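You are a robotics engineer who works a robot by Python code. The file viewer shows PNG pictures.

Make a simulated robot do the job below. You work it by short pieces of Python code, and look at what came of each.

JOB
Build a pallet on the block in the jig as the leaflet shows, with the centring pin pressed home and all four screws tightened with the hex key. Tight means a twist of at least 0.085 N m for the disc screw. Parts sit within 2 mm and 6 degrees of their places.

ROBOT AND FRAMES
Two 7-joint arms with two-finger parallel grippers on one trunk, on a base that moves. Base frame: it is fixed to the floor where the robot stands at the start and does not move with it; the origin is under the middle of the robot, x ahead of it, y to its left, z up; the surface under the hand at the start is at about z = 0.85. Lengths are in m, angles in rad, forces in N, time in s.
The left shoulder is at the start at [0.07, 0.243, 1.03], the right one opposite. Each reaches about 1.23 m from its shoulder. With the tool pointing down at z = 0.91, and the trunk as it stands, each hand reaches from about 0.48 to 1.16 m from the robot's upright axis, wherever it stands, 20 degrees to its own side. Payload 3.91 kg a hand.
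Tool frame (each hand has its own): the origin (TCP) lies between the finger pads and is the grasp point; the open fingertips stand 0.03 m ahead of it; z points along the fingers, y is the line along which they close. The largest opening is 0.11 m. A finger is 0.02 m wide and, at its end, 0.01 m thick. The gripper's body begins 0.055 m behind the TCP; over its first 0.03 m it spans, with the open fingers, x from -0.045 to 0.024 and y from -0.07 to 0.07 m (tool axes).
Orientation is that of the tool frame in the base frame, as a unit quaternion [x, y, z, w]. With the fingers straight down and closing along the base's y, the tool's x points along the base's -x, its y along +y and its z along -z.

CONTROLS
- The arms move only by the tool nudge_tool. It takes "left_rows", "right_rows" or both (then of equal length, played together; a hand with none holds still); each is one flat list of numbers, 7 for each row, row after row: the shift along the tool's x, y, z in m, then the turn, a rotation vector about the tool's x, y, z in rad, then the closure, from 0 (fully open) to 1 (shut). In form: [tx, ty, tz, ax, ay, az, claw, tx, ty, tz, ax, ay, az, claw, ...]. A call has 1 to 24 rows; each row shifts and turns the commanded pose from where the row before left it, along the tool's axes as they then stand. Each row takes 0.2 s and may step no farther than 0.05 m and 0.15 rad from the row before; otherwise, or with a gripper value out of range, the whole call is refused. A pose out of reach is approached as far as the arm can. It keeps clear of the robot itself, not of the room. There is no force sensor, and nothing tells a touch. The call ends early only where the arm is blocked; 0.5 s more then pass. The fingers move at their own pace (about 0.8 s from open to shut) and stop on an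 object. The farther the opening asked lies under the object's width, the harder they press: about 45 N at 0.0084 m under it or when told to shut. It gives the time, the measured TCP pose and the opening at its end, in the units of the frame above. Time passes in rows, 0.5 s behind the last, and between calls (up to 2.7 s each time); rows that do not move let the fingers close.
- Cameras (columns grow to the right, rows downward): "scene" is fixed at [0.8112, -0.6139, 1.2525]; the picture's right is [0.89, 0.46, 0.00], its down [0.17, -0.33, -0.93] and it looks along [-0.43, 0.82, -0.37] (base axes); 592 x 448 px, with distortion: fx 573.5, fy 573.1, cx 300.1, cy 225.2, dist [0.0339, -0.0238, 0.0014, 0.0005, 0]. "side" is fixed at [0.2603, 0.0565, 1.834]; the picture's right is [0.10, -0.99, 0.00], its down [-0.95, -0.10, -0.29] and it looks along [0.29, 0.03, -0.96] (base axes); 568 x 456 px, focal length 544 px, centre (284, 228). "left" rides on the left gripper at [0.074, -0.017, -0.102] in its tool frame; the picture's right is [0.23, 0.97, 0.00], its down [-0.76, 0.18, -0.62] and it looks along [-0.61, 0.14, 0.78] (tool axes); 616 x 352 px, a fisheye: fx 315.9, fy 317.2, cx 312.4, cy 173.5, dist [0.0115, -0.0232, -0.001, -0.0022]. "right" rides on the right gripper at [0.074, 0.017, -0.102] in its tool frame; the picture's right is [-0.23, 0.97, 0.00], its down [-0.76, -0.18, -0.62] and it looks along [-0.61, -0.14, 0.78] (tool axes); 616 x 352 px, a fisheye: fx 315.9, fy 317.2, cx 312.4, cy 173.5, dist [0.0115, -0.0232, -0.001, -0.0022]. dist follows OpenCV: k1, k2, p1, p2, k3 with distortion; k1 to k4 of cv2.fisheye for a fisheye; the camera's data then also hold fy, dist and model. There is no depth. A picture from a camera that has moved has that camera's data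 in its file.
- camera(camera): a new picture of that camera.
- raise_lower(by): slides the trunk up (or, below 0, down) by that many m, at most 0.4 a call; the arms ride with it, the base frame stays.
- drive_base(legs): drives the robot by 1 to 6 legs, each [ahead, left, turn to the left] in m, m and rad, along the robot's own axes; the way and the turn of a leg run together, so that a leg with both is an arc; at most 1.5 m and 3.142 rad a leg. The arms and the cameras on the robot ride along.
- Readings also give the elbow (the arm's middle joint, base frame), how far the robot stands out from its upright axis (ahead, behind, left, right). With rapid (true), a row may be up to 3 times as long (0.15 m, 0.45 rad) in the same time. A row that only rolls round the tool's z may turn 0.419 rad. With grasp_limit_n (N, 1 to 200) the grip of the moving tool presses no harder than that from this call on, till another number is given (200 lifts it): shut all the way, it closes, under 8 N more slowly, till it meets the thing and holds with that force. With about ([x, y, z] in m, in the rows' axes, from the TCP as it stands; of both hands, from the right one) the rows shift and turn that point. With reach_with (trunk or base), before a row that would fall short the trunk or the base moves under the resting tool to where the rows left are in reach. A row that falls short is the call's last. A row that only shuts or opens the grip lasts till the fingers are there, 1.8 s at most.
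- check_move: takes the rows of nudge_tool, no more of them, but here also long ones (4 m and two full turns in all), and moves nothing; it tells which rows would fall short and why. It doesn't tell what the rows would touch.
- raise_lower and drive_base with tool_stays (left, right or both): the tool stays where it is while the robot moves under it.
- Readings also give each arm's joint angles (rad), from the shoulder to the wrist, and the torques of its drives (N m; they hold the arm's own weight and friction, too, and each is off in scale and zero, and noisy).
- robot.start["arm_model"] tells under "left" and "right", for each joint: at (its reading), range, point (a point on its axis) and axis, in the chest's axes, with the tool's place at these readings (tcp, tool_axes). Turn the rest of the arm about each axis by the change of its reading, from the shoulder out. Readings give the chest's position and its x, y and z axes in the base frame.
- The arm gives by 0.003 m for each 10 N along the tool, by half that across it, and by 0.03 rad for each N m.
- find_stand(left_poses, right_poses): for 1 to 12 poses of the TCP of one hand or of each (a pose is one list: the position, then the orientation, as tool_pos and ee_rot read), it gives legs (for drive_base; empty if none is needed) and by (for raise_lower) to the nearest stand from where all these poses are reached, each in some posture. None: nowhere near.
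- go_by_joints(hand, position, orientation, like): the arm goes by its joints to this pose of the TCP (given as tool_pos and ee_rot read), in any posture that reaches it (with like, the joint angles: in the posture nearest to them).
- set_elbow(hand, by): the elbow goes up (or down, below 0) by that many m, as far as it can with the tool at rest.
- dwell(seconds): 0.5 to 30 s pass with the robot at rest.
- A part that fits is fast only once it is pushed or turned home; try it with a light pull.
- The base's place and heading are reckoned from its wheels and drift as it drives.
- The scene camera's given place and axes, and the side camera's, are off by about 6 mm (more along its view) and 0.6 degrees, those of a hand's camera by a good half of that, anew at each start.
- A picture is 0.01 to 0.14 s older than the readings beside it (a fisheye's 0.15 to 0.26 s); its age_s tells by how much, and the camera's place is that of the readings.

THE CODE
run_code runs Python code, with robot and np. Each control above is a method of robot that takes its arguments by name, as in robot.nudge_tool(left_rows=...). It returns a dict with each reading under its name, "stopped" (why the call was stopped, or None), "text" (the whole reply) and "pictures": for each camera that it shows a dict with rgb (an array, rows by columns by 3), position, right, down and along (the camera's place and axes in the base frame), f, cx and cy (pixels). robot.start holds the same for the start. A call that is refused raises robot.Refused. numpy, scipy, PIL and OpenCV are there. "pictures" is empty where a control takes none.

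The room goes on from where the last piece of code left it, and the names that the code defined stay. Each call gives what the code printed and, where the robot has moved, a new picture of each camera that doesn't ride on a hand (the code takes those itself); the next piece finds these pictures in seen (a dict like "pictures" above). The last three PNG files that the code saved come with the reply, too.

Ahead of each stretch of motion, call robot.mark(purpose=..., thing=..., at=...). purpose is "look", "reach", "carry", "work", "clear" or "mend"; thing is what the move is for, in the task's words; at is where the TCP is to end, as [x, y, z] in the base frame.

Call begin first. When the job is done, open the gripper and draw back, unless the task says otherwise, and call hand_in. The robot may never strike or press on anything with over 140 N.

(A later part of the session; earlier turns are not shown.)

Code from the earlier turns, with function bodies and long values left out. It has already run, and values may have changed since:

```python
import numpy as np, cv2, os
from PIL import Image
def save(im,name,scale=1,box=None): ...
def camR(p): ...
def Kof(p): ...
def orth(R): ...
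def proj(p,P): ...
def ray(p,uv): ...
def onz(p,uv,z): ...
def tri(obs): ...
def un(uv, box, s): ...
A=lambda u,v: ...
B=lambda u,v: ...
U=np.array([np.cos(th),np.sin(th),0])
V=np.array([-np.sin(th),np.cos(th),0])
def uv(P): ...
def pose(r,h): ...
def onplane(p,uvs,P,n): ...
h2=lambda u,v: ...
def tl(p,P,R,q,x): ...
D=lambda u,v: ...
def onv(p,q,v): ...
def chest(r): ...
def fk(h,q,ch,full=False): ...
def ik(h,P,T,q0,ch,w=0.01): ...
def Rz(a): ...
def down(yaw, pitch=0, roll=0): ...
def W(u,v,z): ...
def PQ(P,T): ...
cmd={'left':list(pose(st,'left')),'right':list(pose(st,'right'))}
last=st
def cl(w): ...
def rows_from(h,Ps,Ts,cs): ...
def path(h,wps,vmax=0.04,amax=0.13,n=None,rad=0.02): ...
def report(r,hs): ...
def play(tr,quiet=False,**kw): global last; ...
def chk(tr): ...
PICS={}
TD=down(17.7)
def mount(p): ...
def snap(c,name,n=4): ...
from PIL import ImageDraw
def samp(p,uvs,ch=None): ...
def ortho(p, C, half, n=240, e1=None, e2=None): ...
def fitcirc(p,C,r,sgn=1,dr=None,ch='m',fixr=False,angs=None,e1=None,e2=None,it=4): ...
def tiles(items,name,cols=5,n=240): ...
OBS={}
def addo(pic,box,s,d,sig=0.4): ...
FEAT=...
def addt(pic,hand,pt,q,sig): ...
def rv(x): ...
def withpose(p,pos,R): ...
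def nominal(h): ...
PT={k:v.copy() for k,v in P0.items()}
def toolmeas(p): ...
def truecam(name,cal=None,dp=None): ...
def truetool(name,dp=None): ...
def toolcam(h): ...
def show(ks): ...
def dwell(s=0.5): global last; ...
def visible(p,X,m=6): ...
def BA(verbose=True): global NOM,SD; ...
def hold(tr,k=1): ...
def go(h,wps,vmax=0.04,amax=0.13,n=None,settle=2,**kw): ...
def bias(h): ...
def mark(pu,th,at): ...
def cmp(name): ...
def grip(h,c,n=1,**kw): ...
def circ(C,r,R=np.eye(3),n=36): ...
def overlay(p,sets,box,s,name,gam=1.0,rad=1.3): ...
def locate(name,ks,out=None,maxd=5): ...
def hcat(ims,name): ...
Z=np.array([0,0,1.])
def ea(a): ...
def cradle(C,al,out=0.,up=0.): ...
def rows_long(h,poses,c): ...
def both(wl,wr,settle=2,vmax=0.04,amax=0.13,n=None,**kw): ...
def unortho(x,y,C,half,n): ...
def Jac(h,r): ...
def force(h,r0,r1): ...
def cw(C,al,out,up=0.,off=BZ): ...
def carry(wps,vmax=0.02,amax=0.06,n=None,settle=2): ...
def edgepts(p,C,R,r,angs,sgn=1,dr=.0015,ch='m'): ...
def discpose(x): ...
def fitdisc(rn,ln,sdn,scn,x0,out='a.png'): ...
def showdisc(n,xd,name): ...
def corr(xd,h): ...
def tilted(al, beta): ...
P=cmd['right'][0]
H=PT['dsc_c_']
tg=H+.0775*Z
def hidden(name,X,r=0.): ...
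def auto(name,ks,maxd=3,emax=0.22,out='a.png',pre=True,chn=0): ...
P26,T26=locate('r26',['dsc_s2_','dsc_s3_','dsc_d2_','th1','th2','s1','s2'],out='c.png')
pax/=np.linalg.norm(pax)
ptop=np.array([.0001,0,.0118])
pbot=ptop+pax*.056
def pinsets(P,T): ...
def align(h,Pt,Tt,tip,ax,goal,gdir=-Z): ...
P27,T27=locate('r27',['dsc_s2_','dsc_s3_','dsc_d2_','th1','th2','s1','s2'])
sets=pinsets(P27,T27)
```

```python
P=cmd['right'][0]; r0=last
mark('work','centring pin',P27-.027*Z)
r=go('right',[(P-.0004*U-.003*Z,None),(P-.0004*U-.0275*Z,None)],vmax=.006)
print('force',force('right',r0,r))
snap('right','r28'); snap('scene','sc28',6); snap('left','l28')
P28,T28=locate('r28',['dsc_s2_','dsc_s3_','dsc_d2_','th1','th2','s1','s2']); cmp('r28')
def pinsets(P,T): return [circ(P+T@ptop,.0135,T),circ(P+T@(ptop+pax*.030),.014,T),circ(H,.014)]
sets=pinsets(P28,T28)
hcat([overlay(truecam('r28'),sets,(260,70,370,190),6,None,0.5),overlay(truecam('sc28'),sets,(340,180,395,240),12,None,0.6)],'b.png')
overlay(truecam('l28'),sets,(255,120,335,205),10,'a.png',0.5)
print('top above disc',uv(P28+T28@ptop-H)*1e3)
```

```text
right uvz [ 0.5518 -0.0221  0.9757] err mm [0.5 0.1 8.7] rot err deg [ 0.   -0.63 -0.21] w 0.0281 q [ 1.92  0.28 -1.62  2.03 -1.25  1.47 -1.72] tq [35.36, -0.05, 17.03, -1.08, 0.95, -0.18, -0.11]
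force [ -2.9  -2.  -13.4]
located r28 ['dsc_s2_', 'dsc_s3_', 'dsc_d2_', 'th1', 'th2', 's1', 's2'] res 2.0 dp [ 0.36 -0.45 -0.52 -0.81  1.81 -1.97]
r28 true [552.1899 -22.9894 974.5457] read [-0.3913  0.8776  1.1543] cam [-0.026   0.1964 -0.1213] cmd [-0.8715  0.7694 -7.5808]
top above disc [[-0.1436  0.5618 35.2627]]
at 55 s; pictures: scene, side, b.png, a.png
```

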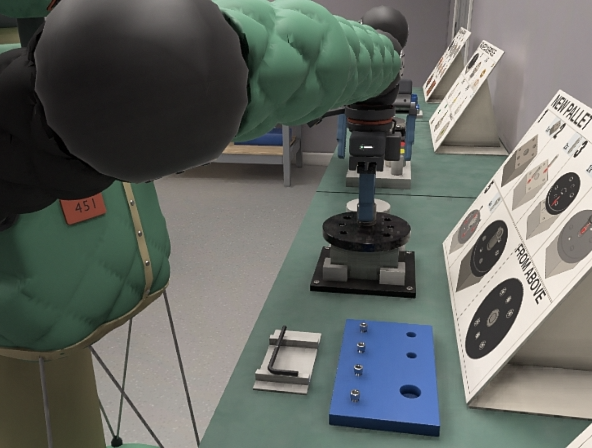

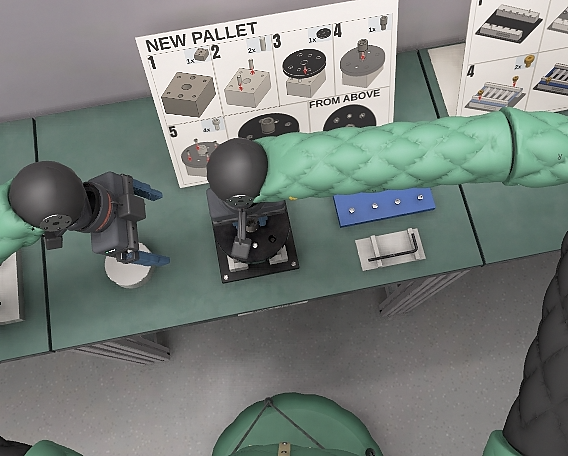

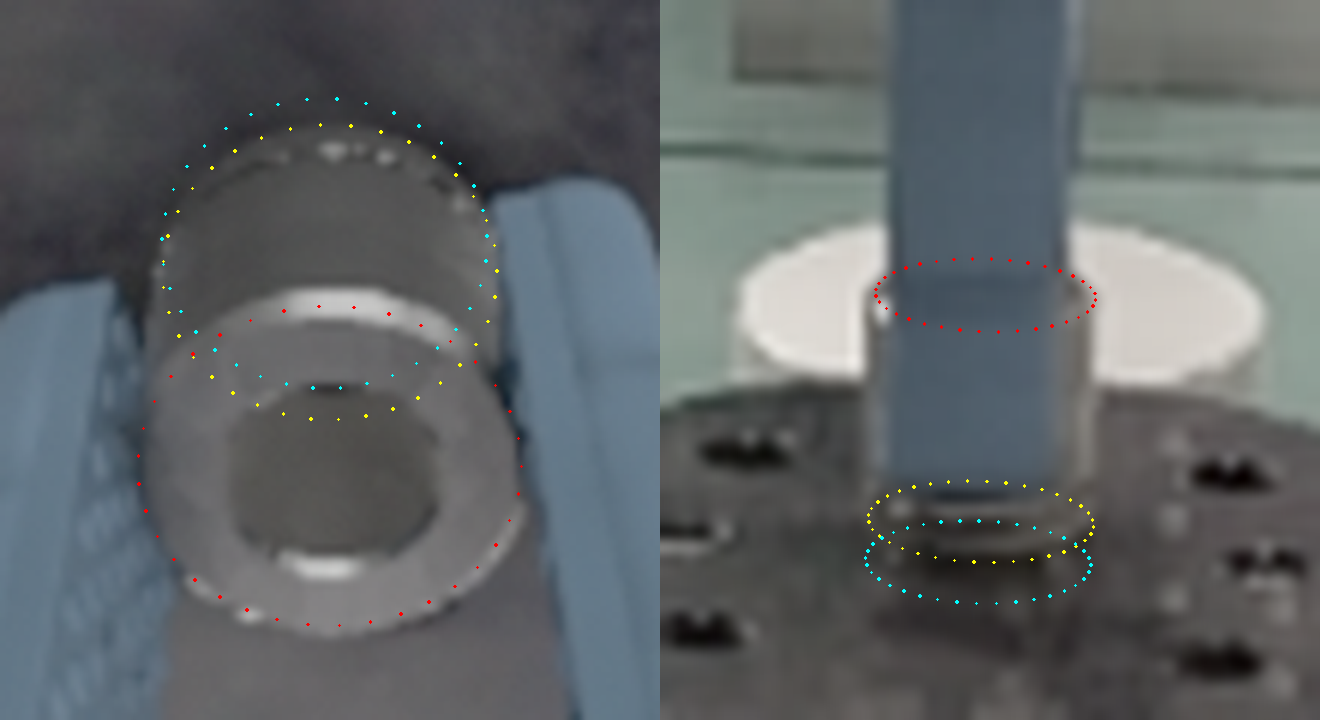

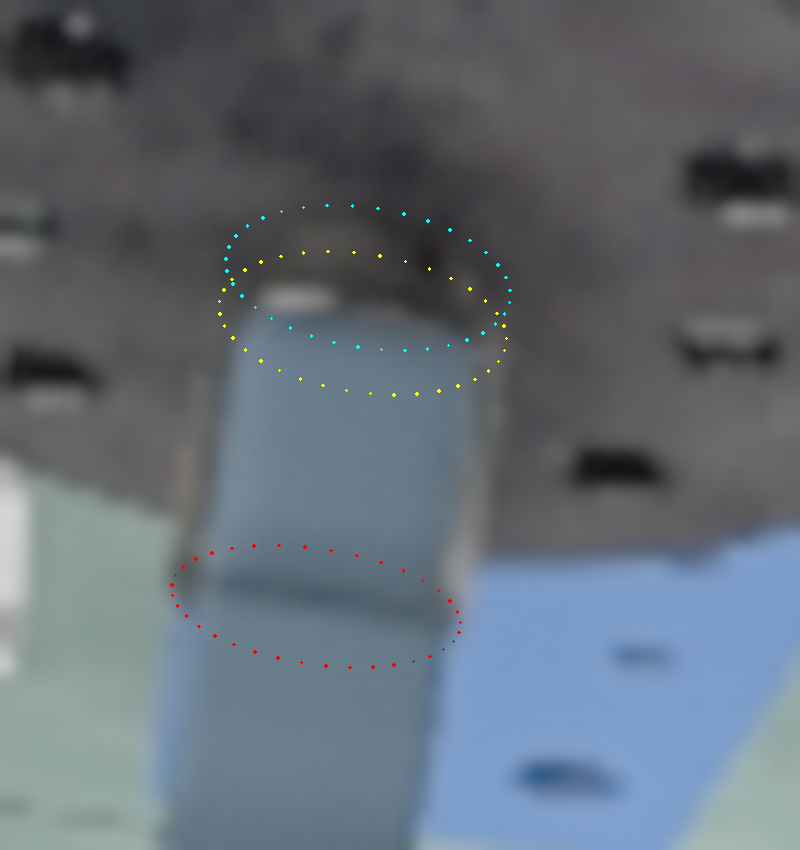

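```python
P=cmd['right'][0]
r=go('right',[(P-.010*Z,None)],n=4)
print('force',force('right',r0,r))
snap('right','r29'); snap('scene','sc29',6); snap('left','l29')
P29,T29=locate('r29',['dsc_s2_','dsc_s3_','dsc_d2_','th1','th2','s1','s2']); cmp('r29')
sets=pinsets(P29,T29)
hcat([overlay(truecam('r29'),sets,(260,70,370,190),6,None,0.5),overlay(truecam('sc29'),sets,(340,180,395,240),12,None,0.6)],'b.png')
print('top above disc',uv(P29+T29@ptop-H)*1e3)
```

```text
right uvz [ 0.5524 -0.0226  0.9693] err mm [ 1.1 -0.4 12.3] rot err deg [-0.02 -0.52 -0.21] w 0.0281 q [ 1.92  0.28 -1.62  2.03 -1.26  1.47 -1.71] tq [29.38, -1.84, 10.47, -0.78, 0.78, -0.26, -0.11]
force [  0.9  -0.4 -27.2]
located r29 ['dsc_s3_', 'dsc_d2_', 'th1', 'th2', 's1'] res 1.3 dp [-0.09 -0.5  -0.36  0.19  1.37 -0.67]
r29 true [552.2997 -23.1179 968.7846] read [0.0746 0.5075 0.5154] cam [0.3945 0.3885 0.2133] cmd [ -0.9812   0.8979 -11.8196]
top above disc [[-0.0424  0.4317 29.5017]]
at 56 s; pictures: scene, side, b.png
```

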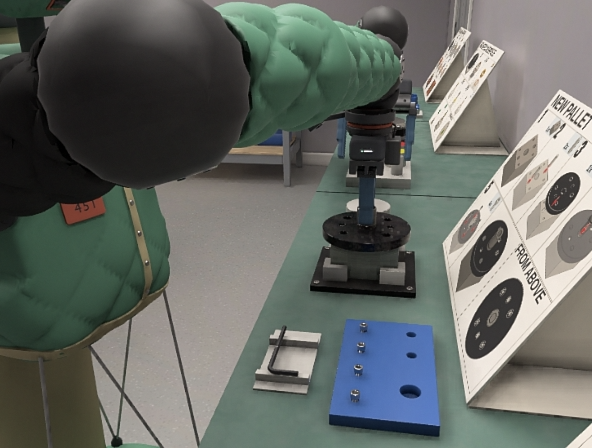

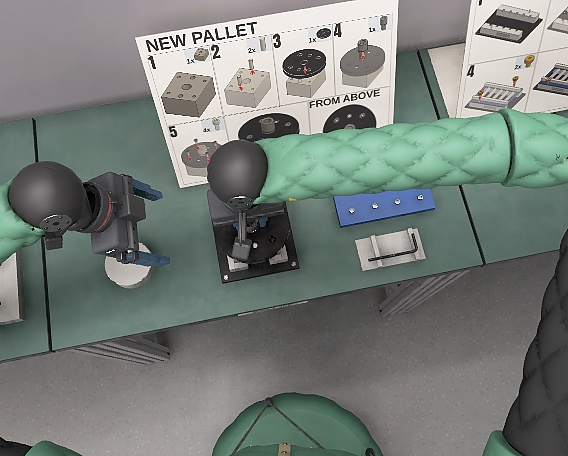

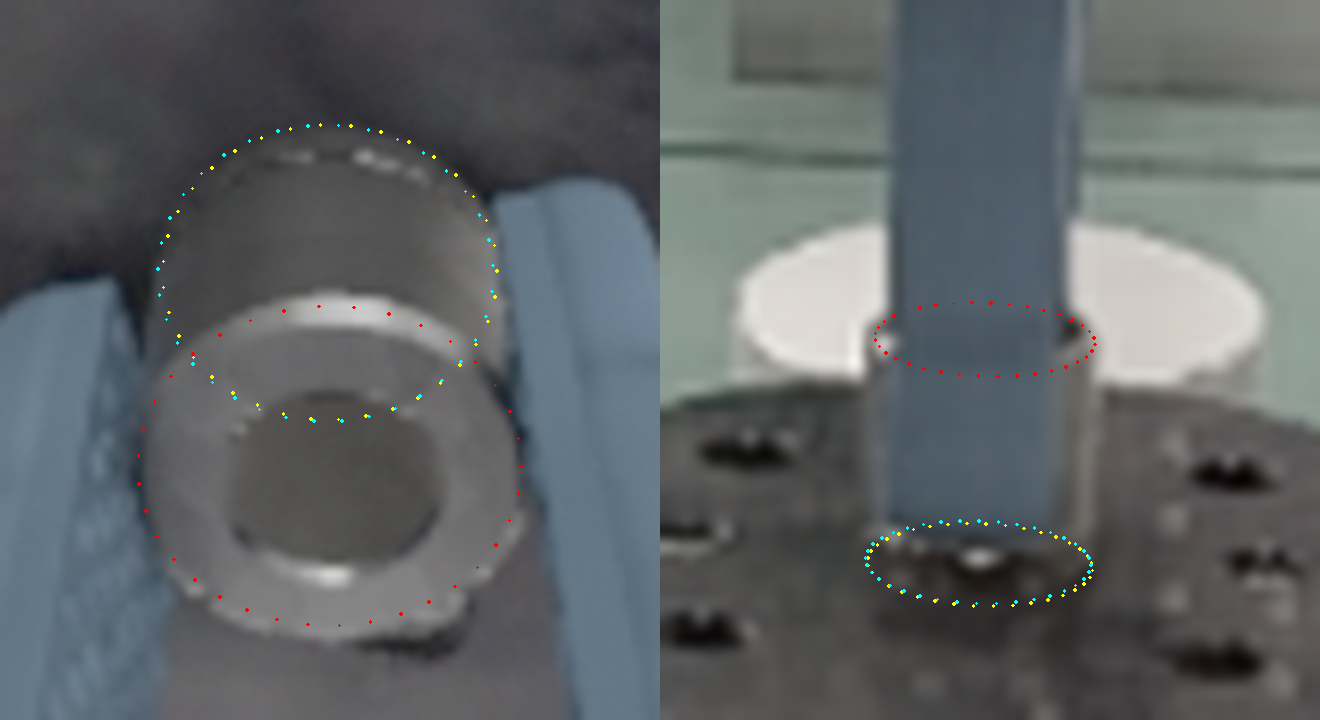

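```python
P=cmd['right'][0]
r=go('right',[(P-.0055*Z,None)],n=2)
print('force',force('right',r0,r))
snap('right','r30'); snap('scene','sc30',6); snap('left','l30')
P30,T30=locate('r30',['dsc_s2_','dsc_s3_','dsc_d2_','th1','th2','s1','s2']); cmp('r30')
sets=pinsets(P30,T30)
hcat([overlay(truecam('r30'),sets,(260,70,370,190),6,None,0.5),overlay(truecam('sc30'),sets,(340,180,395,240),12,None,0.6)],'b.png')
hcat([overlay(truecam(n),[circ(H,.014),circ(H+.030*Z,.0135)],(265,125,325,195),10,None,0.5) for n in('l29','l30')],'a.png')
print('top above disc',uv(P30+T30@ptop-H)*1e3)
```

```text
right uvz [ 0.5517 -0.0241  0.9631] err mm [ 0.4 -1.9 11.6] rot err deg [-0.05 -0.29 -0.21] w 0.028 q [ 1.91  0.27 -1.63  2.03 -1.26  1.46 -1.71] tq [29.9, -1.8, 9.85, -1.04, -0.06, -0.54, -0.1]
force [  1.2  -0.7 -27.3]
located r30 ['dsc_s3_', 'dsc_d2_', 'th1', 'th2'] res 1.2 dp [ 0.46  0.56 -0.93  2.62  1.1  -0.77]
r30 true [552.5719 -23.513  962.9404] read [-0.8746 -0.5609  0.1596] cam [-0.3367 -0.2318  1.6966] cmd [ -1.2534   1.293  -11.4754]
top above disc [[ 0.2084  0.0797 23.6578]]
at 57 s; pictures: scene, side, b.png, a.png
```

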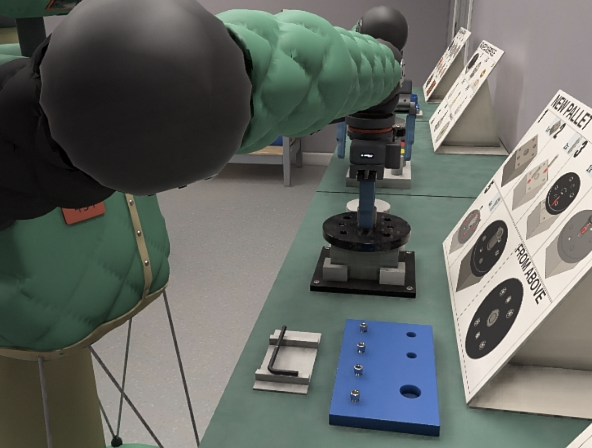

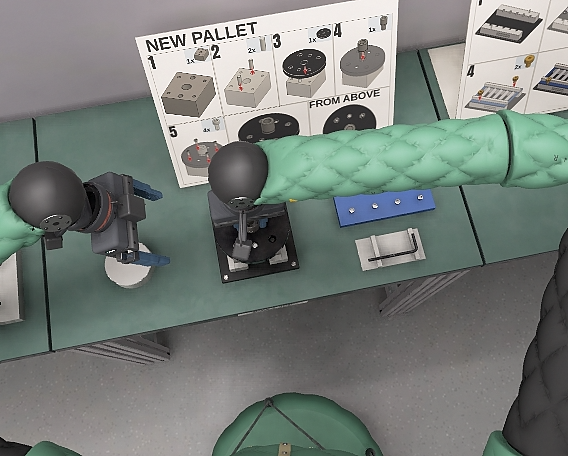

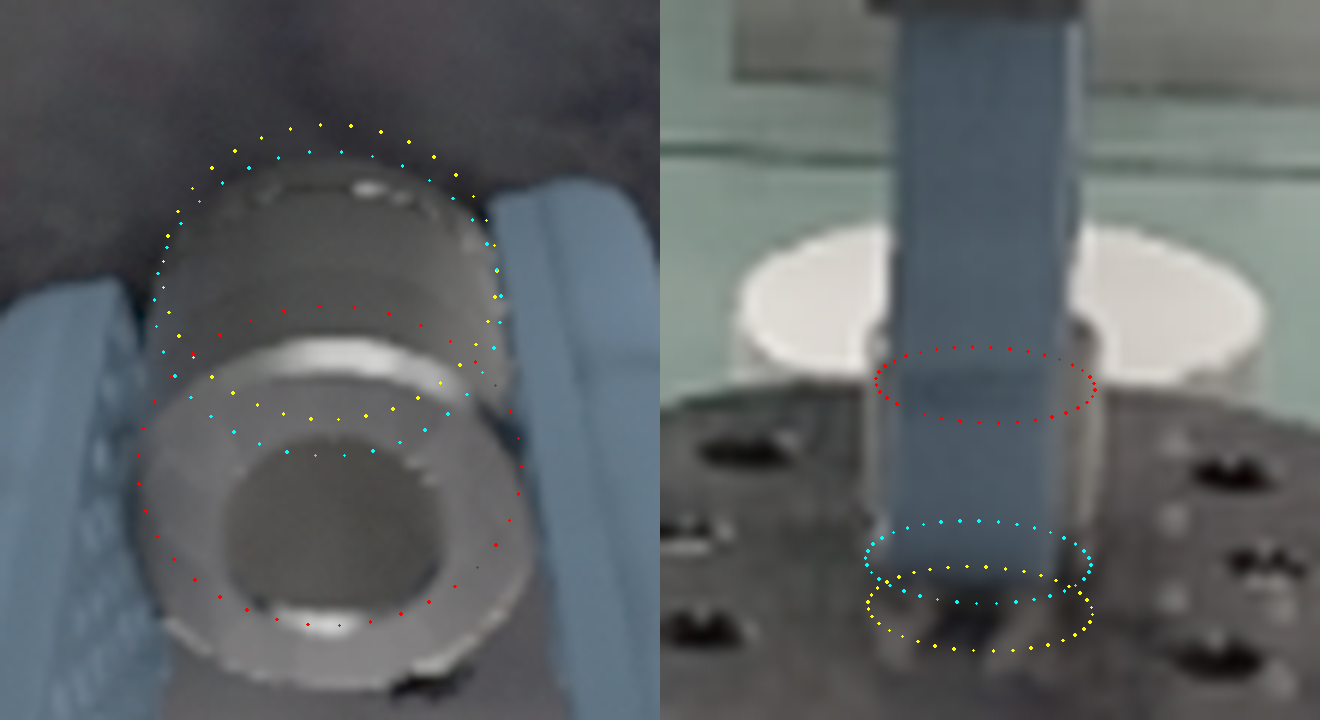

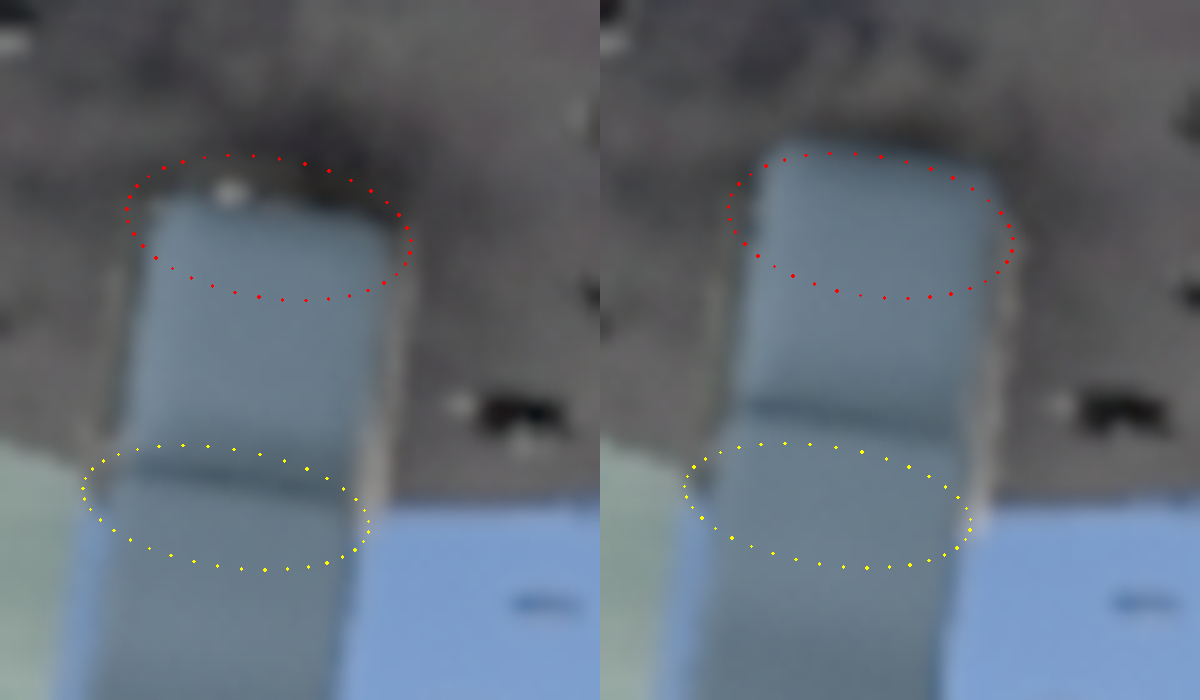

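```python
P=cmd['right'][0]
mark('work','centring pin',H+.06*Z)
r=play({'right':(np.array([P+.008*Z,P+.012*Z]),np.array([cmd['right'][1]]*2),np.array([1.,cl(.038)]))},quiet=True)
top=H+.0302*Z+.03*Z
b=W(-.0008,.0009,-.002)
r=go('right',[(P+.02*Z,None,cl(.038)),(top+b+.008*Z,TD,cl(.038))],vmax=.02,settle=0,quiet=True)
r=grip('right',cl(0.0),n=2); r0=r
def pintop(n,z0=.030):
    out=[]
    for nm in n:
        p=truecam(nm); out.append(overlay(p,[circ(H,.014),circ(H+z0*Z,.0135)],(345,195,390,238) if PICS[nm]['cam']=='scene' else (265,125,325,195),14 if PICS[nm]['cam']=='scene' else 9,None,0.55))
    return out
snap('scene','sc31',8); snap('left','l31',6); snap('right','r31')
r=go('right',[(top+b-.002*Z,None),(top+b-.019*Z,None)],vmax=.007)
print('force',force('right',r0,r))
snap('scene','sc32',8); snap('left','l32',6); snap('right','r32')
P32,T32=locate('r32',['dsc_s2_','dsc_s3_','dsc_d2_','th1','th2','s1','s2']); print('fingertips above disc',(P32[2]-.03-H[2])*1e3)
hcat(pintop(['sc31','sc32']),'a.png'); hcat(pintop(['l31','l32']),'b.png')
```

```text
right uvz [ 0.5511 -0.0238  0.9959] err mm [-0.3 -1.1  2.2] rot err deg [ 0.18 -0.44 -0.45] w 0.0004 q [ 1.94  0.28 -1.6   2.03 -1.23  1.48 -1.72] tq [38.84, 1.42, 24.16, -5.12, -0.02, 0.07, -0.07]
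right uvz [ 0.5521 -0.0245  0.9886] err mm [ 0.7 -1.8 21.9] rot err deg [ 0.04 -0.23 -0.34] w 0.0004 q [ 1.93  0.28 -1.61  2.02 -1.24  1.48 -1.72] tq [19.06, -5.41, -6.2, 1.78, -0.61, -0.86, -0.11]
force [  4.5  -2.8 -53.9]
located r32 ['dsc_s3_', 'dsc_d2_', 'th1', 'th2', 's1'] res 1.7 dp [-0.03 -0.04 -0.78  1.33  2.14 -0.3 ]
fingertips above disc 30.764493057645836
at 62 s; pictures: scene, side, a.png, b.png
```

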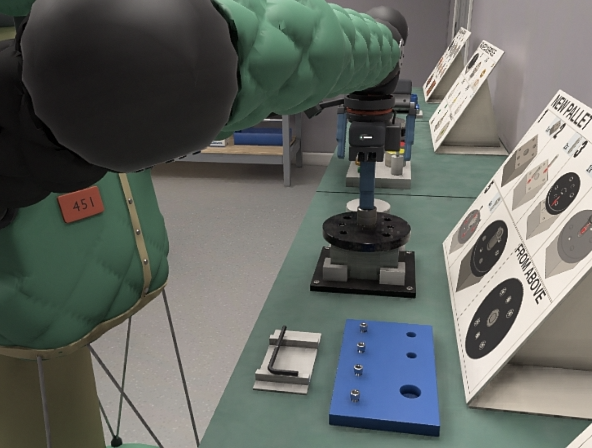

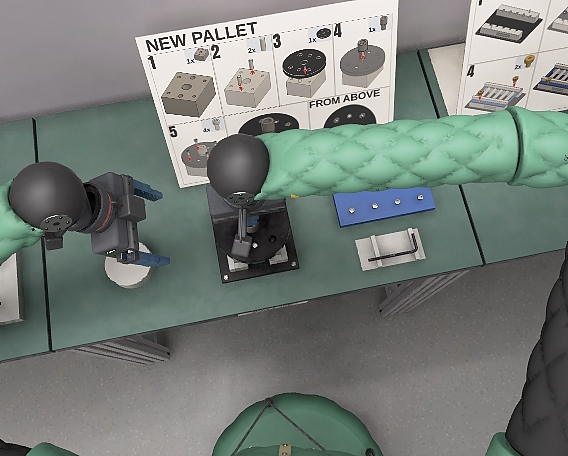

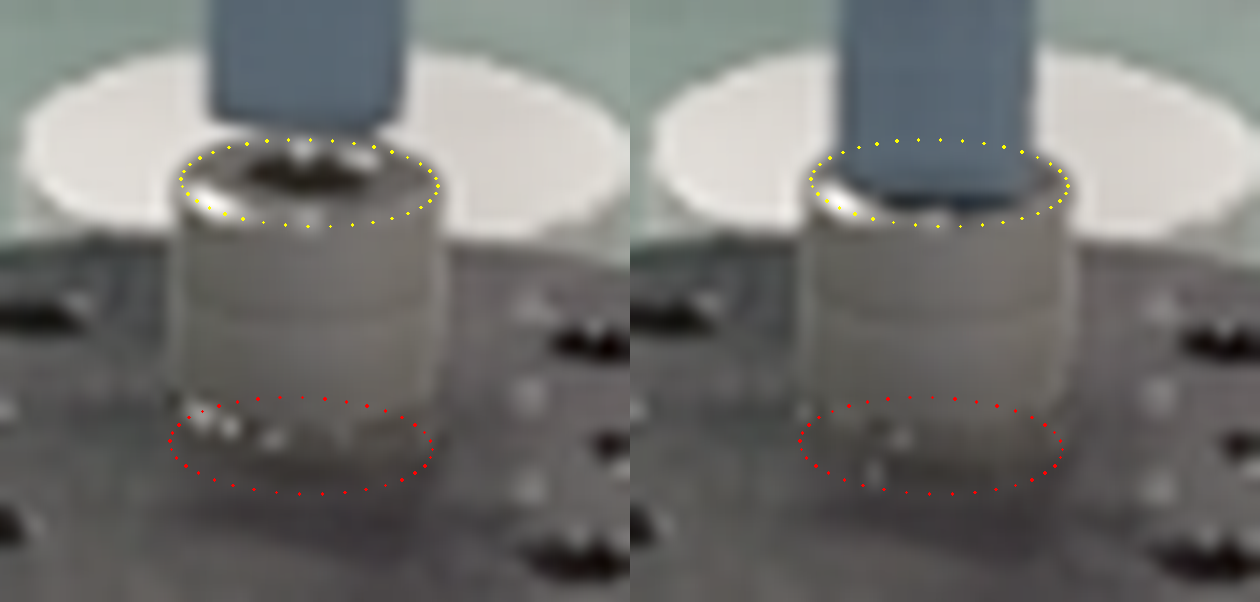

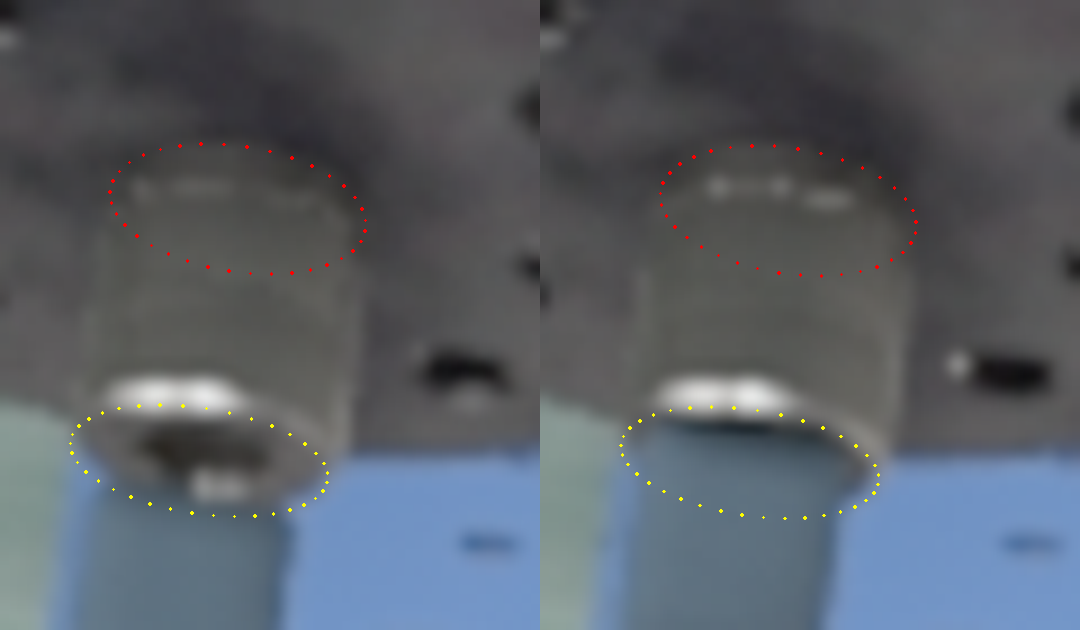

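```python
def sideview(p,C,half=.022,n=440,zoff=0.):
    d=C-p['position']; d[2]=0; d/=np.linalg.norm(d); e1=np.cross(d,Z)
    return ortho(p,C+zoff*Z,half,n,e1=e1,e2=-Z)
def sv(p,C,rface,half=.024,n=480,gam=.6,ticks=range(0,40,5)):
    # vertical plane through the near face; ticks in mm under C
    d=C-p['position']; d[2]=0; d/=np.linalg.norm(d)
    o=sideview(p,C-d*rface,half,n,-.016); im=Image.fromarray((255*(o/255)**gam).astype(np.uint8)); dr=ImageDraw.Draw(im)
    for t in range(0,40):
        y=(n-1)/2+(t*1e-3-.016)/half*n/2; dr.line([n/2-(12 if t%5==0 else 4),y,n/2,y],fill=(255,0,0))
        if t%5==0: dr.text((n/2+4,y-5),str(t),fill=(255,255,0))
    return im
ims=[sv(truecam('sc1'),PT['pin'],.014),sv(truecam('sc26'),P26+T26@ptop,.014),sv(truecam('sc31'),H+.0307*Z,.014)]
hcat(ims,'a.png')
ims=[sv(truecam('l26'),P26+T26@ptop,.014),sv(truecam('l31'),H+.0307*Z,.014),sv(truecam('r32'),H+.0307*Z,.014)]
hcat(ims,'b.png')
```

```text
at 62 s; pictures: a.png, b.png
```

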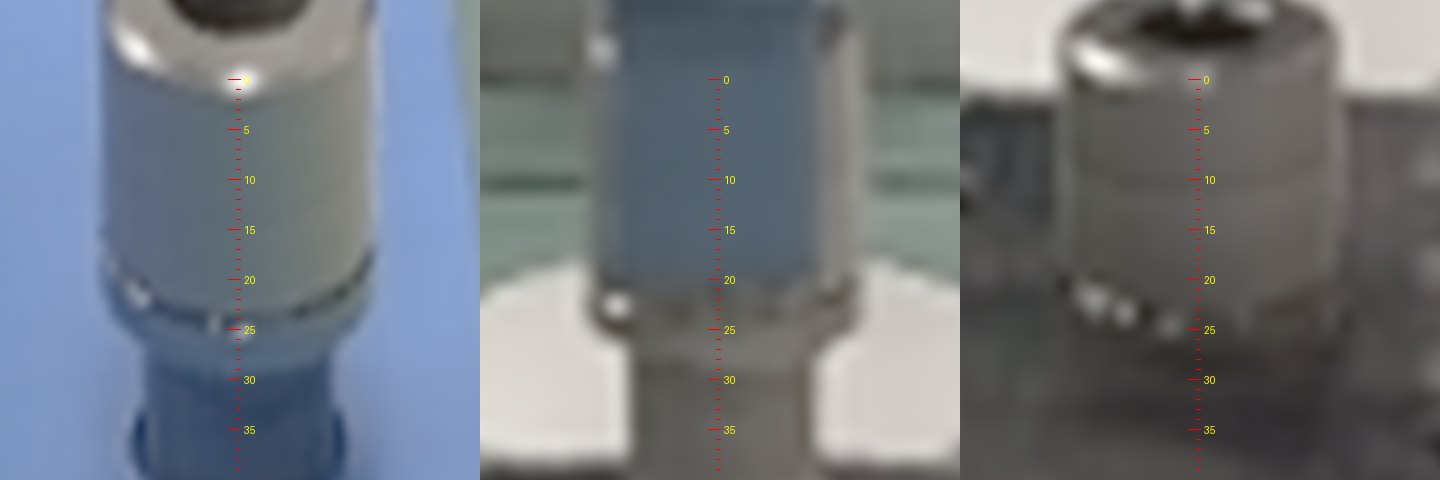

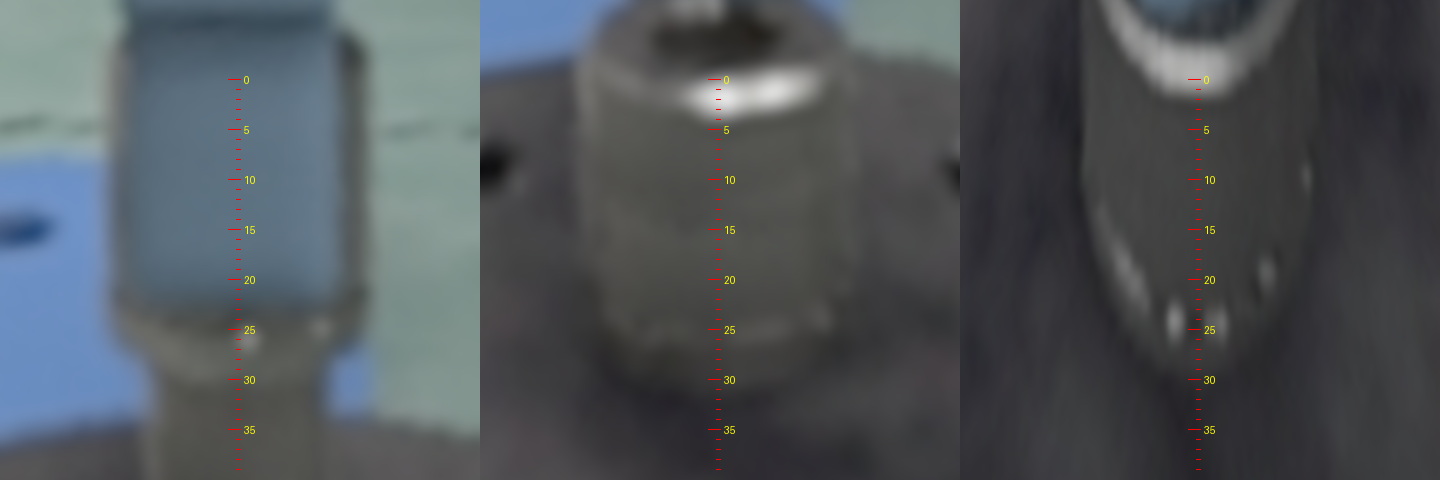

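```python
P=cmd['right'][0]
g=PT['s1'].copy(); g[2]=0.8977
BIAS=W(-.0002,.0007,-.0027)
mark('reach','first screw',g)
r=go('right',[(P+.035*Z,None,1.),(P+.045*Z-.04*V,None,cl(.012)),(g+BIAS+.075*Z+.035*V,None,cl(.022)),(g+BIAS+.03*Z,None),(g+BIAS,None)],vmax=.035)
snap('right','r33'); snap('scene','sc33',6)
P33,T33=locate('r33',['s1','s2','s3','s4','th1','th2','jigFR','jigNR'],out='c.png'); cmp('r33')
stop_=(PT['s1']-P33)@T33; print(stop_*1e3)
sets=[circ(PT['s1'],.0045),circ(PT['s1']-.006*Z,.005)]
hcat([overlay(truecam('r33'),sets,(275,90,355,170),9,None,0.6),overlay(truecam('sc33'),sets,(345,305,385,355),14,None,0.7)],'a.png')
```

```text
right uvz [ 0.5597 -0.2124  0.8987] err mm [-0.1 -1.1  3.7] rot err deg [ 0.24 -0.08 -0.34] w 0.022 q [ 1.82  0.62 -1.71  2.15 -1.41  1.46 -1.95] tq [38.6, -1.89, 24.03, -2.37, 0.12, 0.0, -0.17]
located r33 ['s1', 's2', 's3', 's4', 'jigFR'] res 0.8 dp [-0.26  0.59 -0.01 -0.51  0.61 -0.87]
r33 true [ 559.6593 -211.9238  898.2637] read [ 0.0519 -0.5029  0.4363] cam [ 0.0857 -0.7738 -0.4228] cmd [ 0.1111  0.6127 -3.2637]
[-0.2334 -0.1609 25.3404]
at 65 s; pictures: scene, side, c.png, a.png
```

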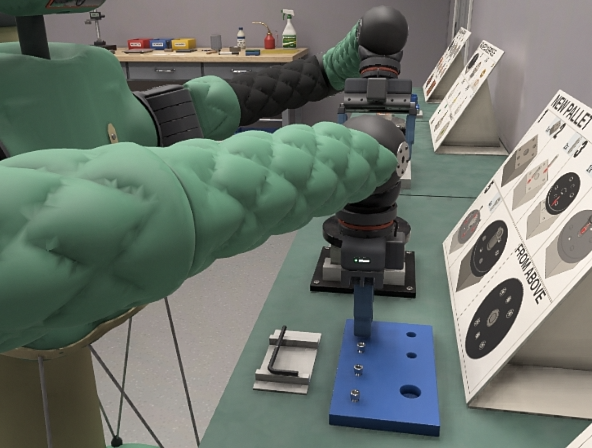

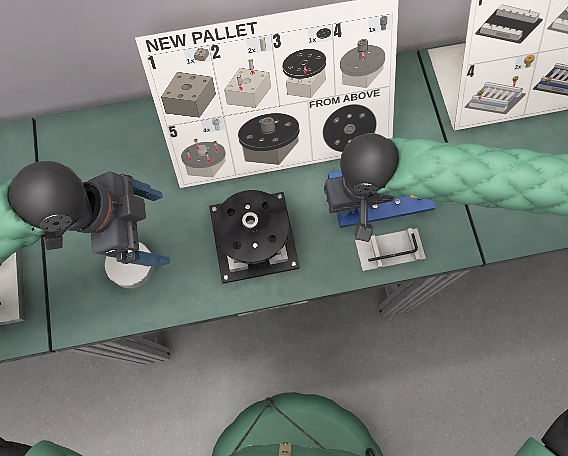

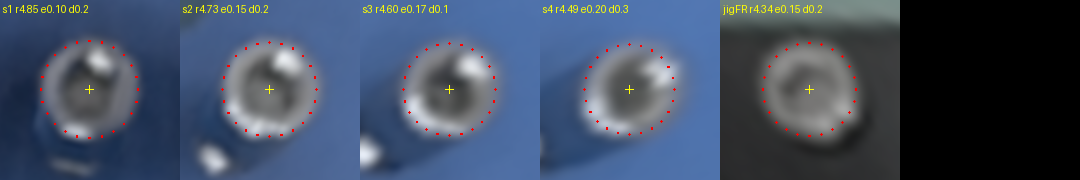

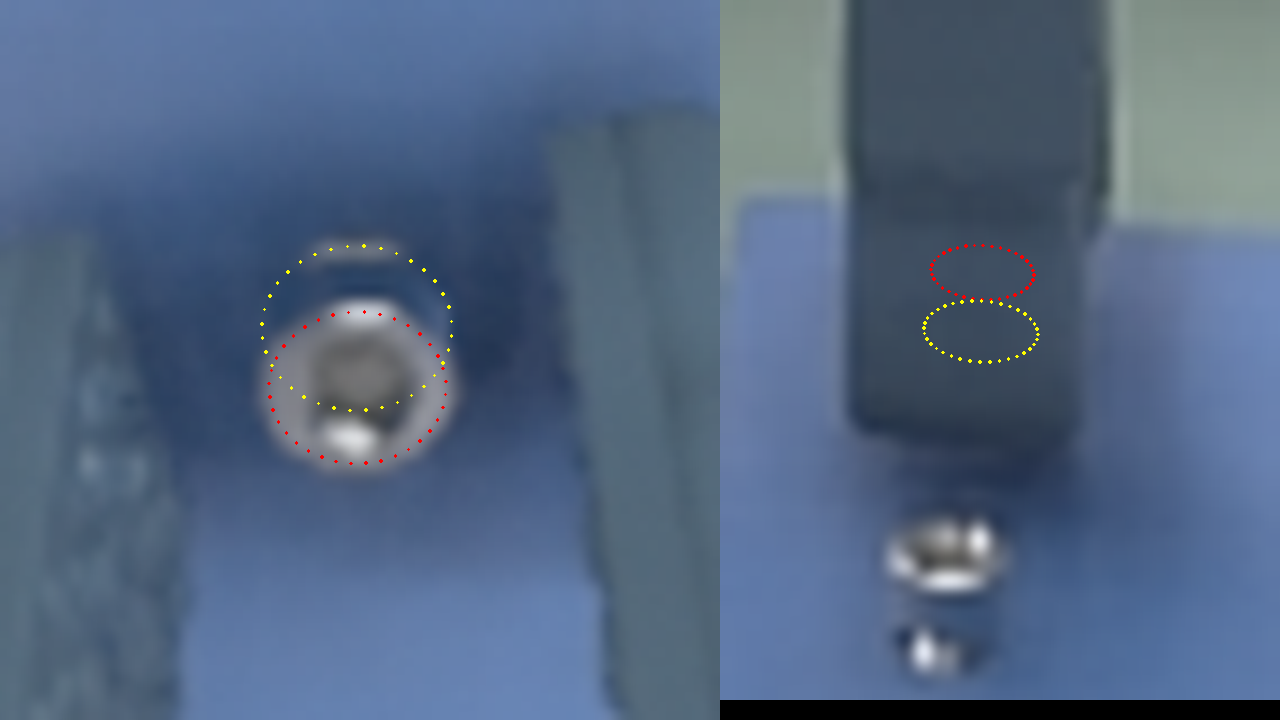

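```python
P=cmd['right'][0]
r=play({'right':(np.array([P-.0008*Z]*4),np.array([TD]*4),np.array([1.,1,1,1]))},grasp_limit_n=25)
snap('right','r34'); P34,T34=locate('r34',['s2','s3','s4','jigFR','jigNR'])
stop_=(PT['s1']-P34)@T34; print(stop_*1e3); stop_[1]=0
P=cmd['right'][0]; H=PT['dsc_s4_']; tg=H+.054*Z+BIAS
mark('carry','first screw',H+.033*Z)
r=go('right',[(P+.03*Z,None),(P+.10*Z+.04*V+.008*U,None),(np.r_[tg[:2],1.012]-.03*V,None),(tg,None)],vmax=0.035)
snap('right','r35'); snap('scene','sc35',6); snap('left','l35',6)
PT['pin_']=PT['dsc_c_']+.0305*Z; FEAT['pin_']=(.0073,1)
P35,T35=locate('r35',['dsc_s1_','dsc_d1_','dsc_s3_','dsc_s2_','jigFL','th1','th2'],out='c.png'); cmp('r35')
sax=np.array([0,0,1.]); SL=.020
def scrsets(P,T,H): return [circ(P+T@stop_,.0045,T),circ(P+T@(stop_+sax*.006),.005,T),circ(P+T@(stop_+sax*SL),.003,T),circ(H,.007),circ(H-.007*Z,.0037)]
def look3(sets,X,rn,sn,ln,name='a.png'):
    ims=[]
    for n,hw,hh,s in((rn,24,42,10),(ln,20,26,13),(sn,12,19,20)):
        if n is None: continue
        p=truecam(n); q=proj(p,X)[0].round().astype(int); ims.append(overlay(p,sets,(q[0]-hw,q[1]-hh,q[0]+hw,q[1]+hh),s,None,.5,1.1))
    hcat(ims,name)
look3(scrsets(P35,T35,H),H+.012*Z,'r35','sc35','l35')
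print('tip-hole',uv(P35+T35@(stop_+sax*SL)-H)*1e3)
```

```text
right uvz [ 0.5604 -0.2128  0.8971] err mm [ 0.7 -1.5  2.9] rot err deg [ 0.11  0.02 -0.32] w 0.0087 q [ 1.82  0.62 -1.71  2.14 -1.41  1.46 -1.95] tq [38.3, -1.19, 23.68, -2.17, 0.0, 0.15, -0.14]
located r34 ['s2', 's3', 's4', 'jigFR'] res 1.1 dp [-0.95 -0.14 -0.42  0.27  0.88 -0.13]
[-0.1161 -0.1117 24.2773]
right uvz [0.5837 0.0068 0.9835] err mm [ 0.4 -0.9  4.7] rot err deg [ 0.    0.   -0.32] w 0.0087 q [ 1.92  0.21 -1.62  1.94 -1.25  1.48 -1.74] tq [39.64, 2.44, 25.04, -3.95, -0.12, -0.03, -0.19]
located r35 ['dsc_s2_', 'jigFL', 'th1', 'th2'] res 0.9 dp [ 0.26 -1.62 -0.96  1.26  1.17  1.11]
r35 true [583.9728   5.3789 982.3758] read [-0.2866  1.3813  1.1242] cam [0.7759 1.8658 0.7939] cmd [-0.7319  2.2537 -3.592 ]
tip-hole [[ 0.602  -1.479  10.6147]]
at 69 s; pictures: scene, side, c.png, a.png
```

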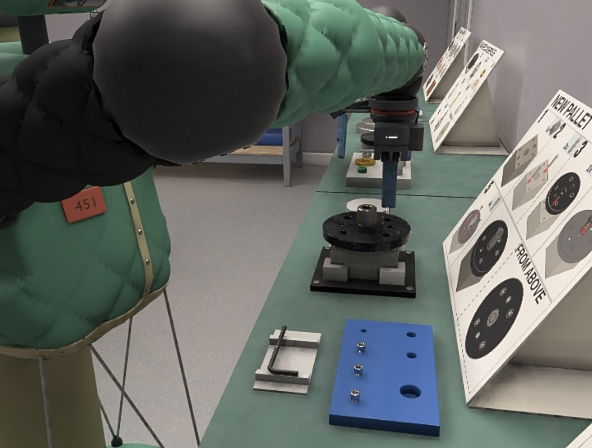

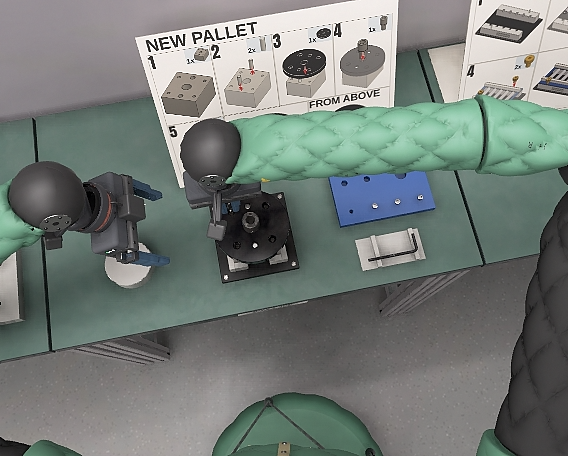

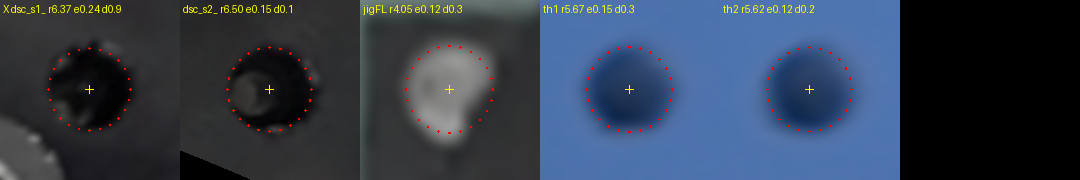

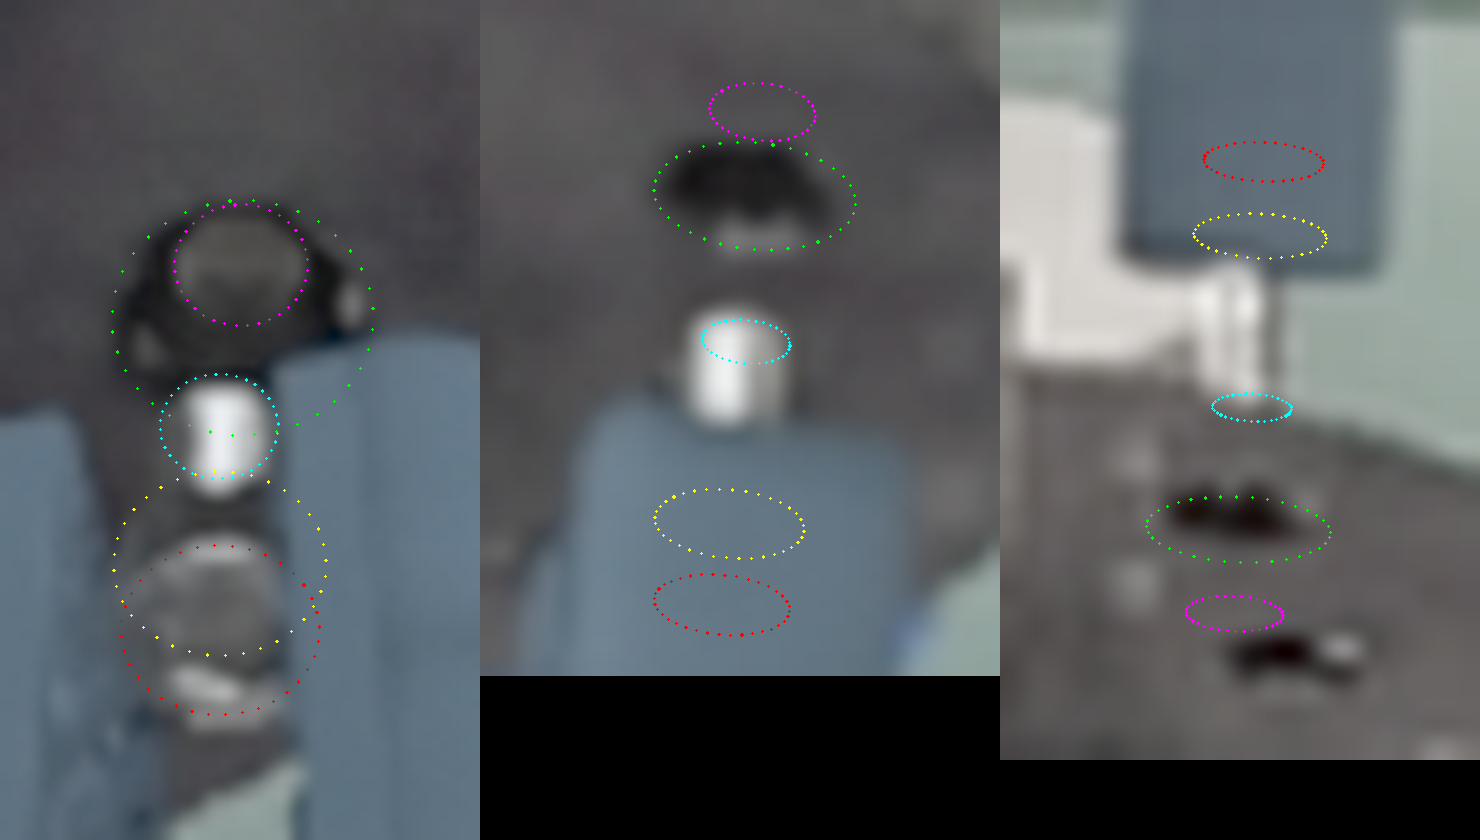

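```python
tip=stop_+sax*SL
r=go('right',[align('right',P35,T35,tip,sax,H-.004*Z-.0002*V)],n=3)
snap('right','r36'); snap('scene','sc36',6); snap('left','l36',6)
P36,T36=locate('r36',['dsc_s1_','dsc_d1_','dsc_s3_','dsc_s2_','dsc_d2_','th1','th2']); cmp('r36')
look3(scrsets(P36,T36,H),H+.005*Z,'r36','sc36','l36')
print('tip-hole',uv(P36+T36@tip-H)*1e3)
```

```text
right uvz [0.5826 0.0087 0.9689] err mm [ 0.  -0.3  4.7] rot err deg [ 0.06  0.2  -0.32] w 0.0087 q [ 1.9   0.21 -1.63  1.94 -1.27  1.46 -1.74] tq [40.94, 2.33, 24.5, -3.83, -0.11, -0.02, -0.19]
located r36 ['dsc_d1_', 'dsc_s2_', 'th1', 'th2'] res 1.9 dp [ 0.56 -1.1  -0.63  5.07  0.3  -0.02]
r36 true [583.5679   7.8169 967.5766] read [-0.95    0.8587  1.3234] cam [ 0.5437  1.5762 -0.0539] cmd [-0.9751  1.1699 -3.4074]
tip-hole [[ 0.2245  1.1054 -4.184 ]]
at 71 s; pictures: scene, side, a.png
```

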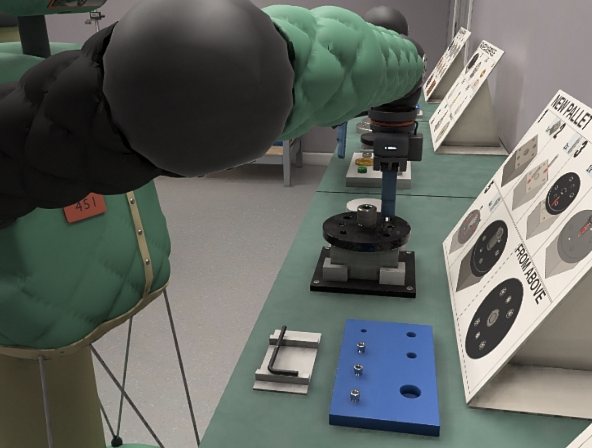

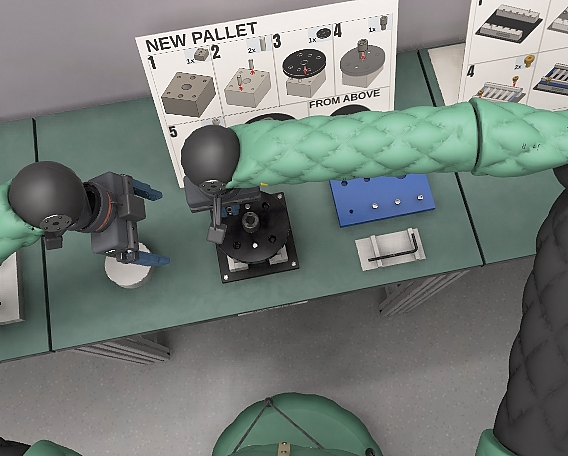

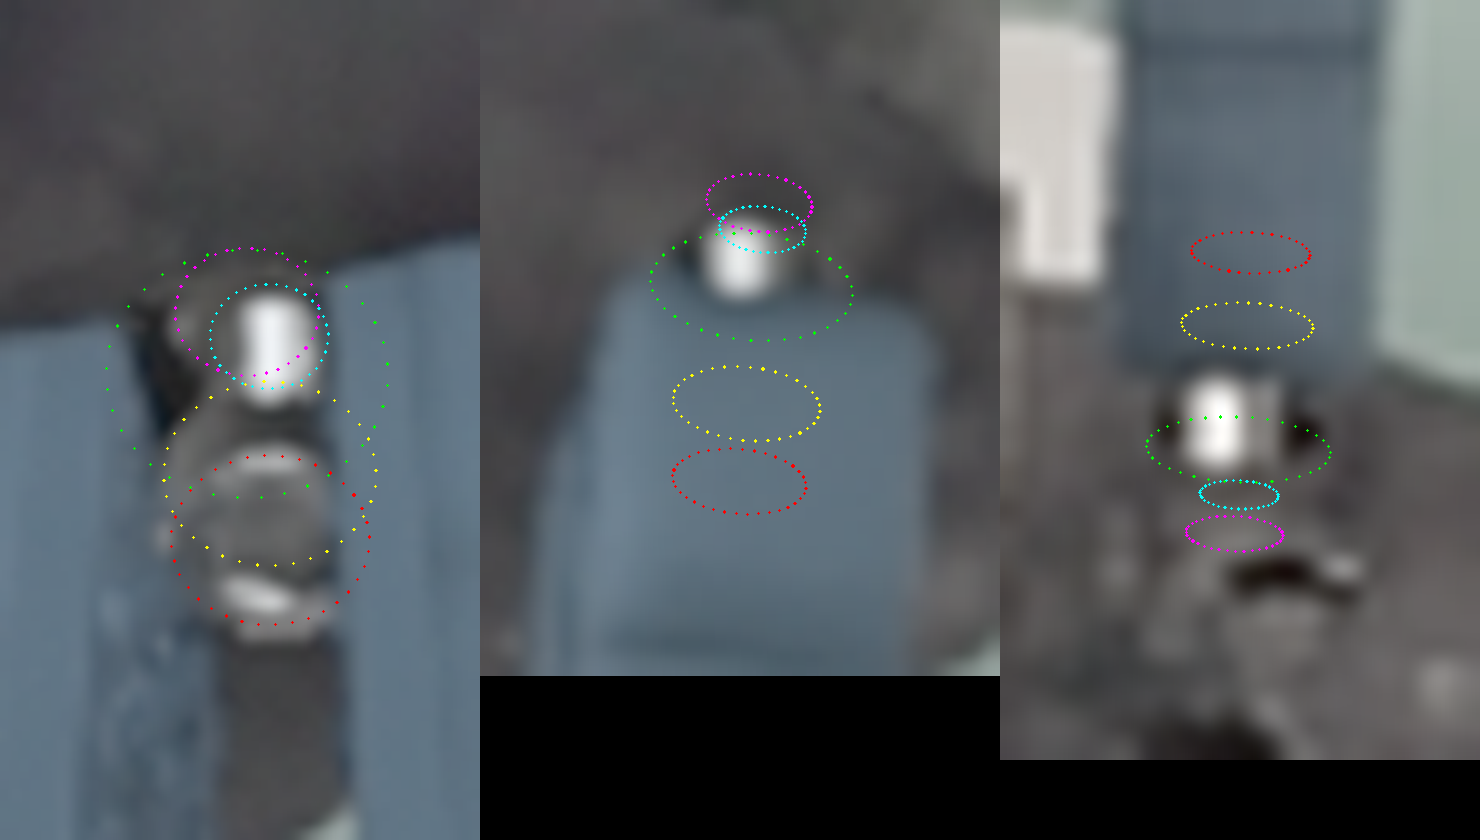

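```python
P=cmd['right'][0]; r0=last
r=go('right',[(P-.001*V-.0015*Z,None),(P-.001*V-.0087*Z,None)],vmax=.004)
print('force',force('right',r0,r))
snap('right','r37'); P37,T37=locate('r37',['dsc_s1_','dsc_d1_','dsc_s3_','dsc_s2_','dsc_d2_','th1','th2']); cmp('r37')
print('tip-hole',uv(P37+T37@tip-H)*1e3)
look3(scrsets(P37,T37,H),H+.005*Z,'r37',None,None,'b.png')
```

```text
right uvz [0.583  0.0076 0.9589] err mm [ 0.4 -0.4  3.4] rot err deg [ 0.19  0.1  -0.32] w 0.0087 q [ 1.89  0.21 -1.64  1.95 -1.28  1.46 -1.73] tq [39.29, 3.14, 24.65, -4.11, -0.07, 0.14, -0.2]
force [ 0.9 -0.6 -1.3]
located r37 ['dsc_s2_', 'th1', 'th2'] res 1.3 dp [ 0.37  0.13 -0.53  2.89  1.71  1.09]
r37 true [583.2243   7.0427 958.9409] read [-0.2131  0.5627 -0.0409] cam [-0.5762 -0.5752  1.1023] cmd [-0.6315  0.9442 -3.4718]
tip-hole [[ -0.179    0.3052 -12.8199]]
at 72 s; pictures: scene, side, b.png
```

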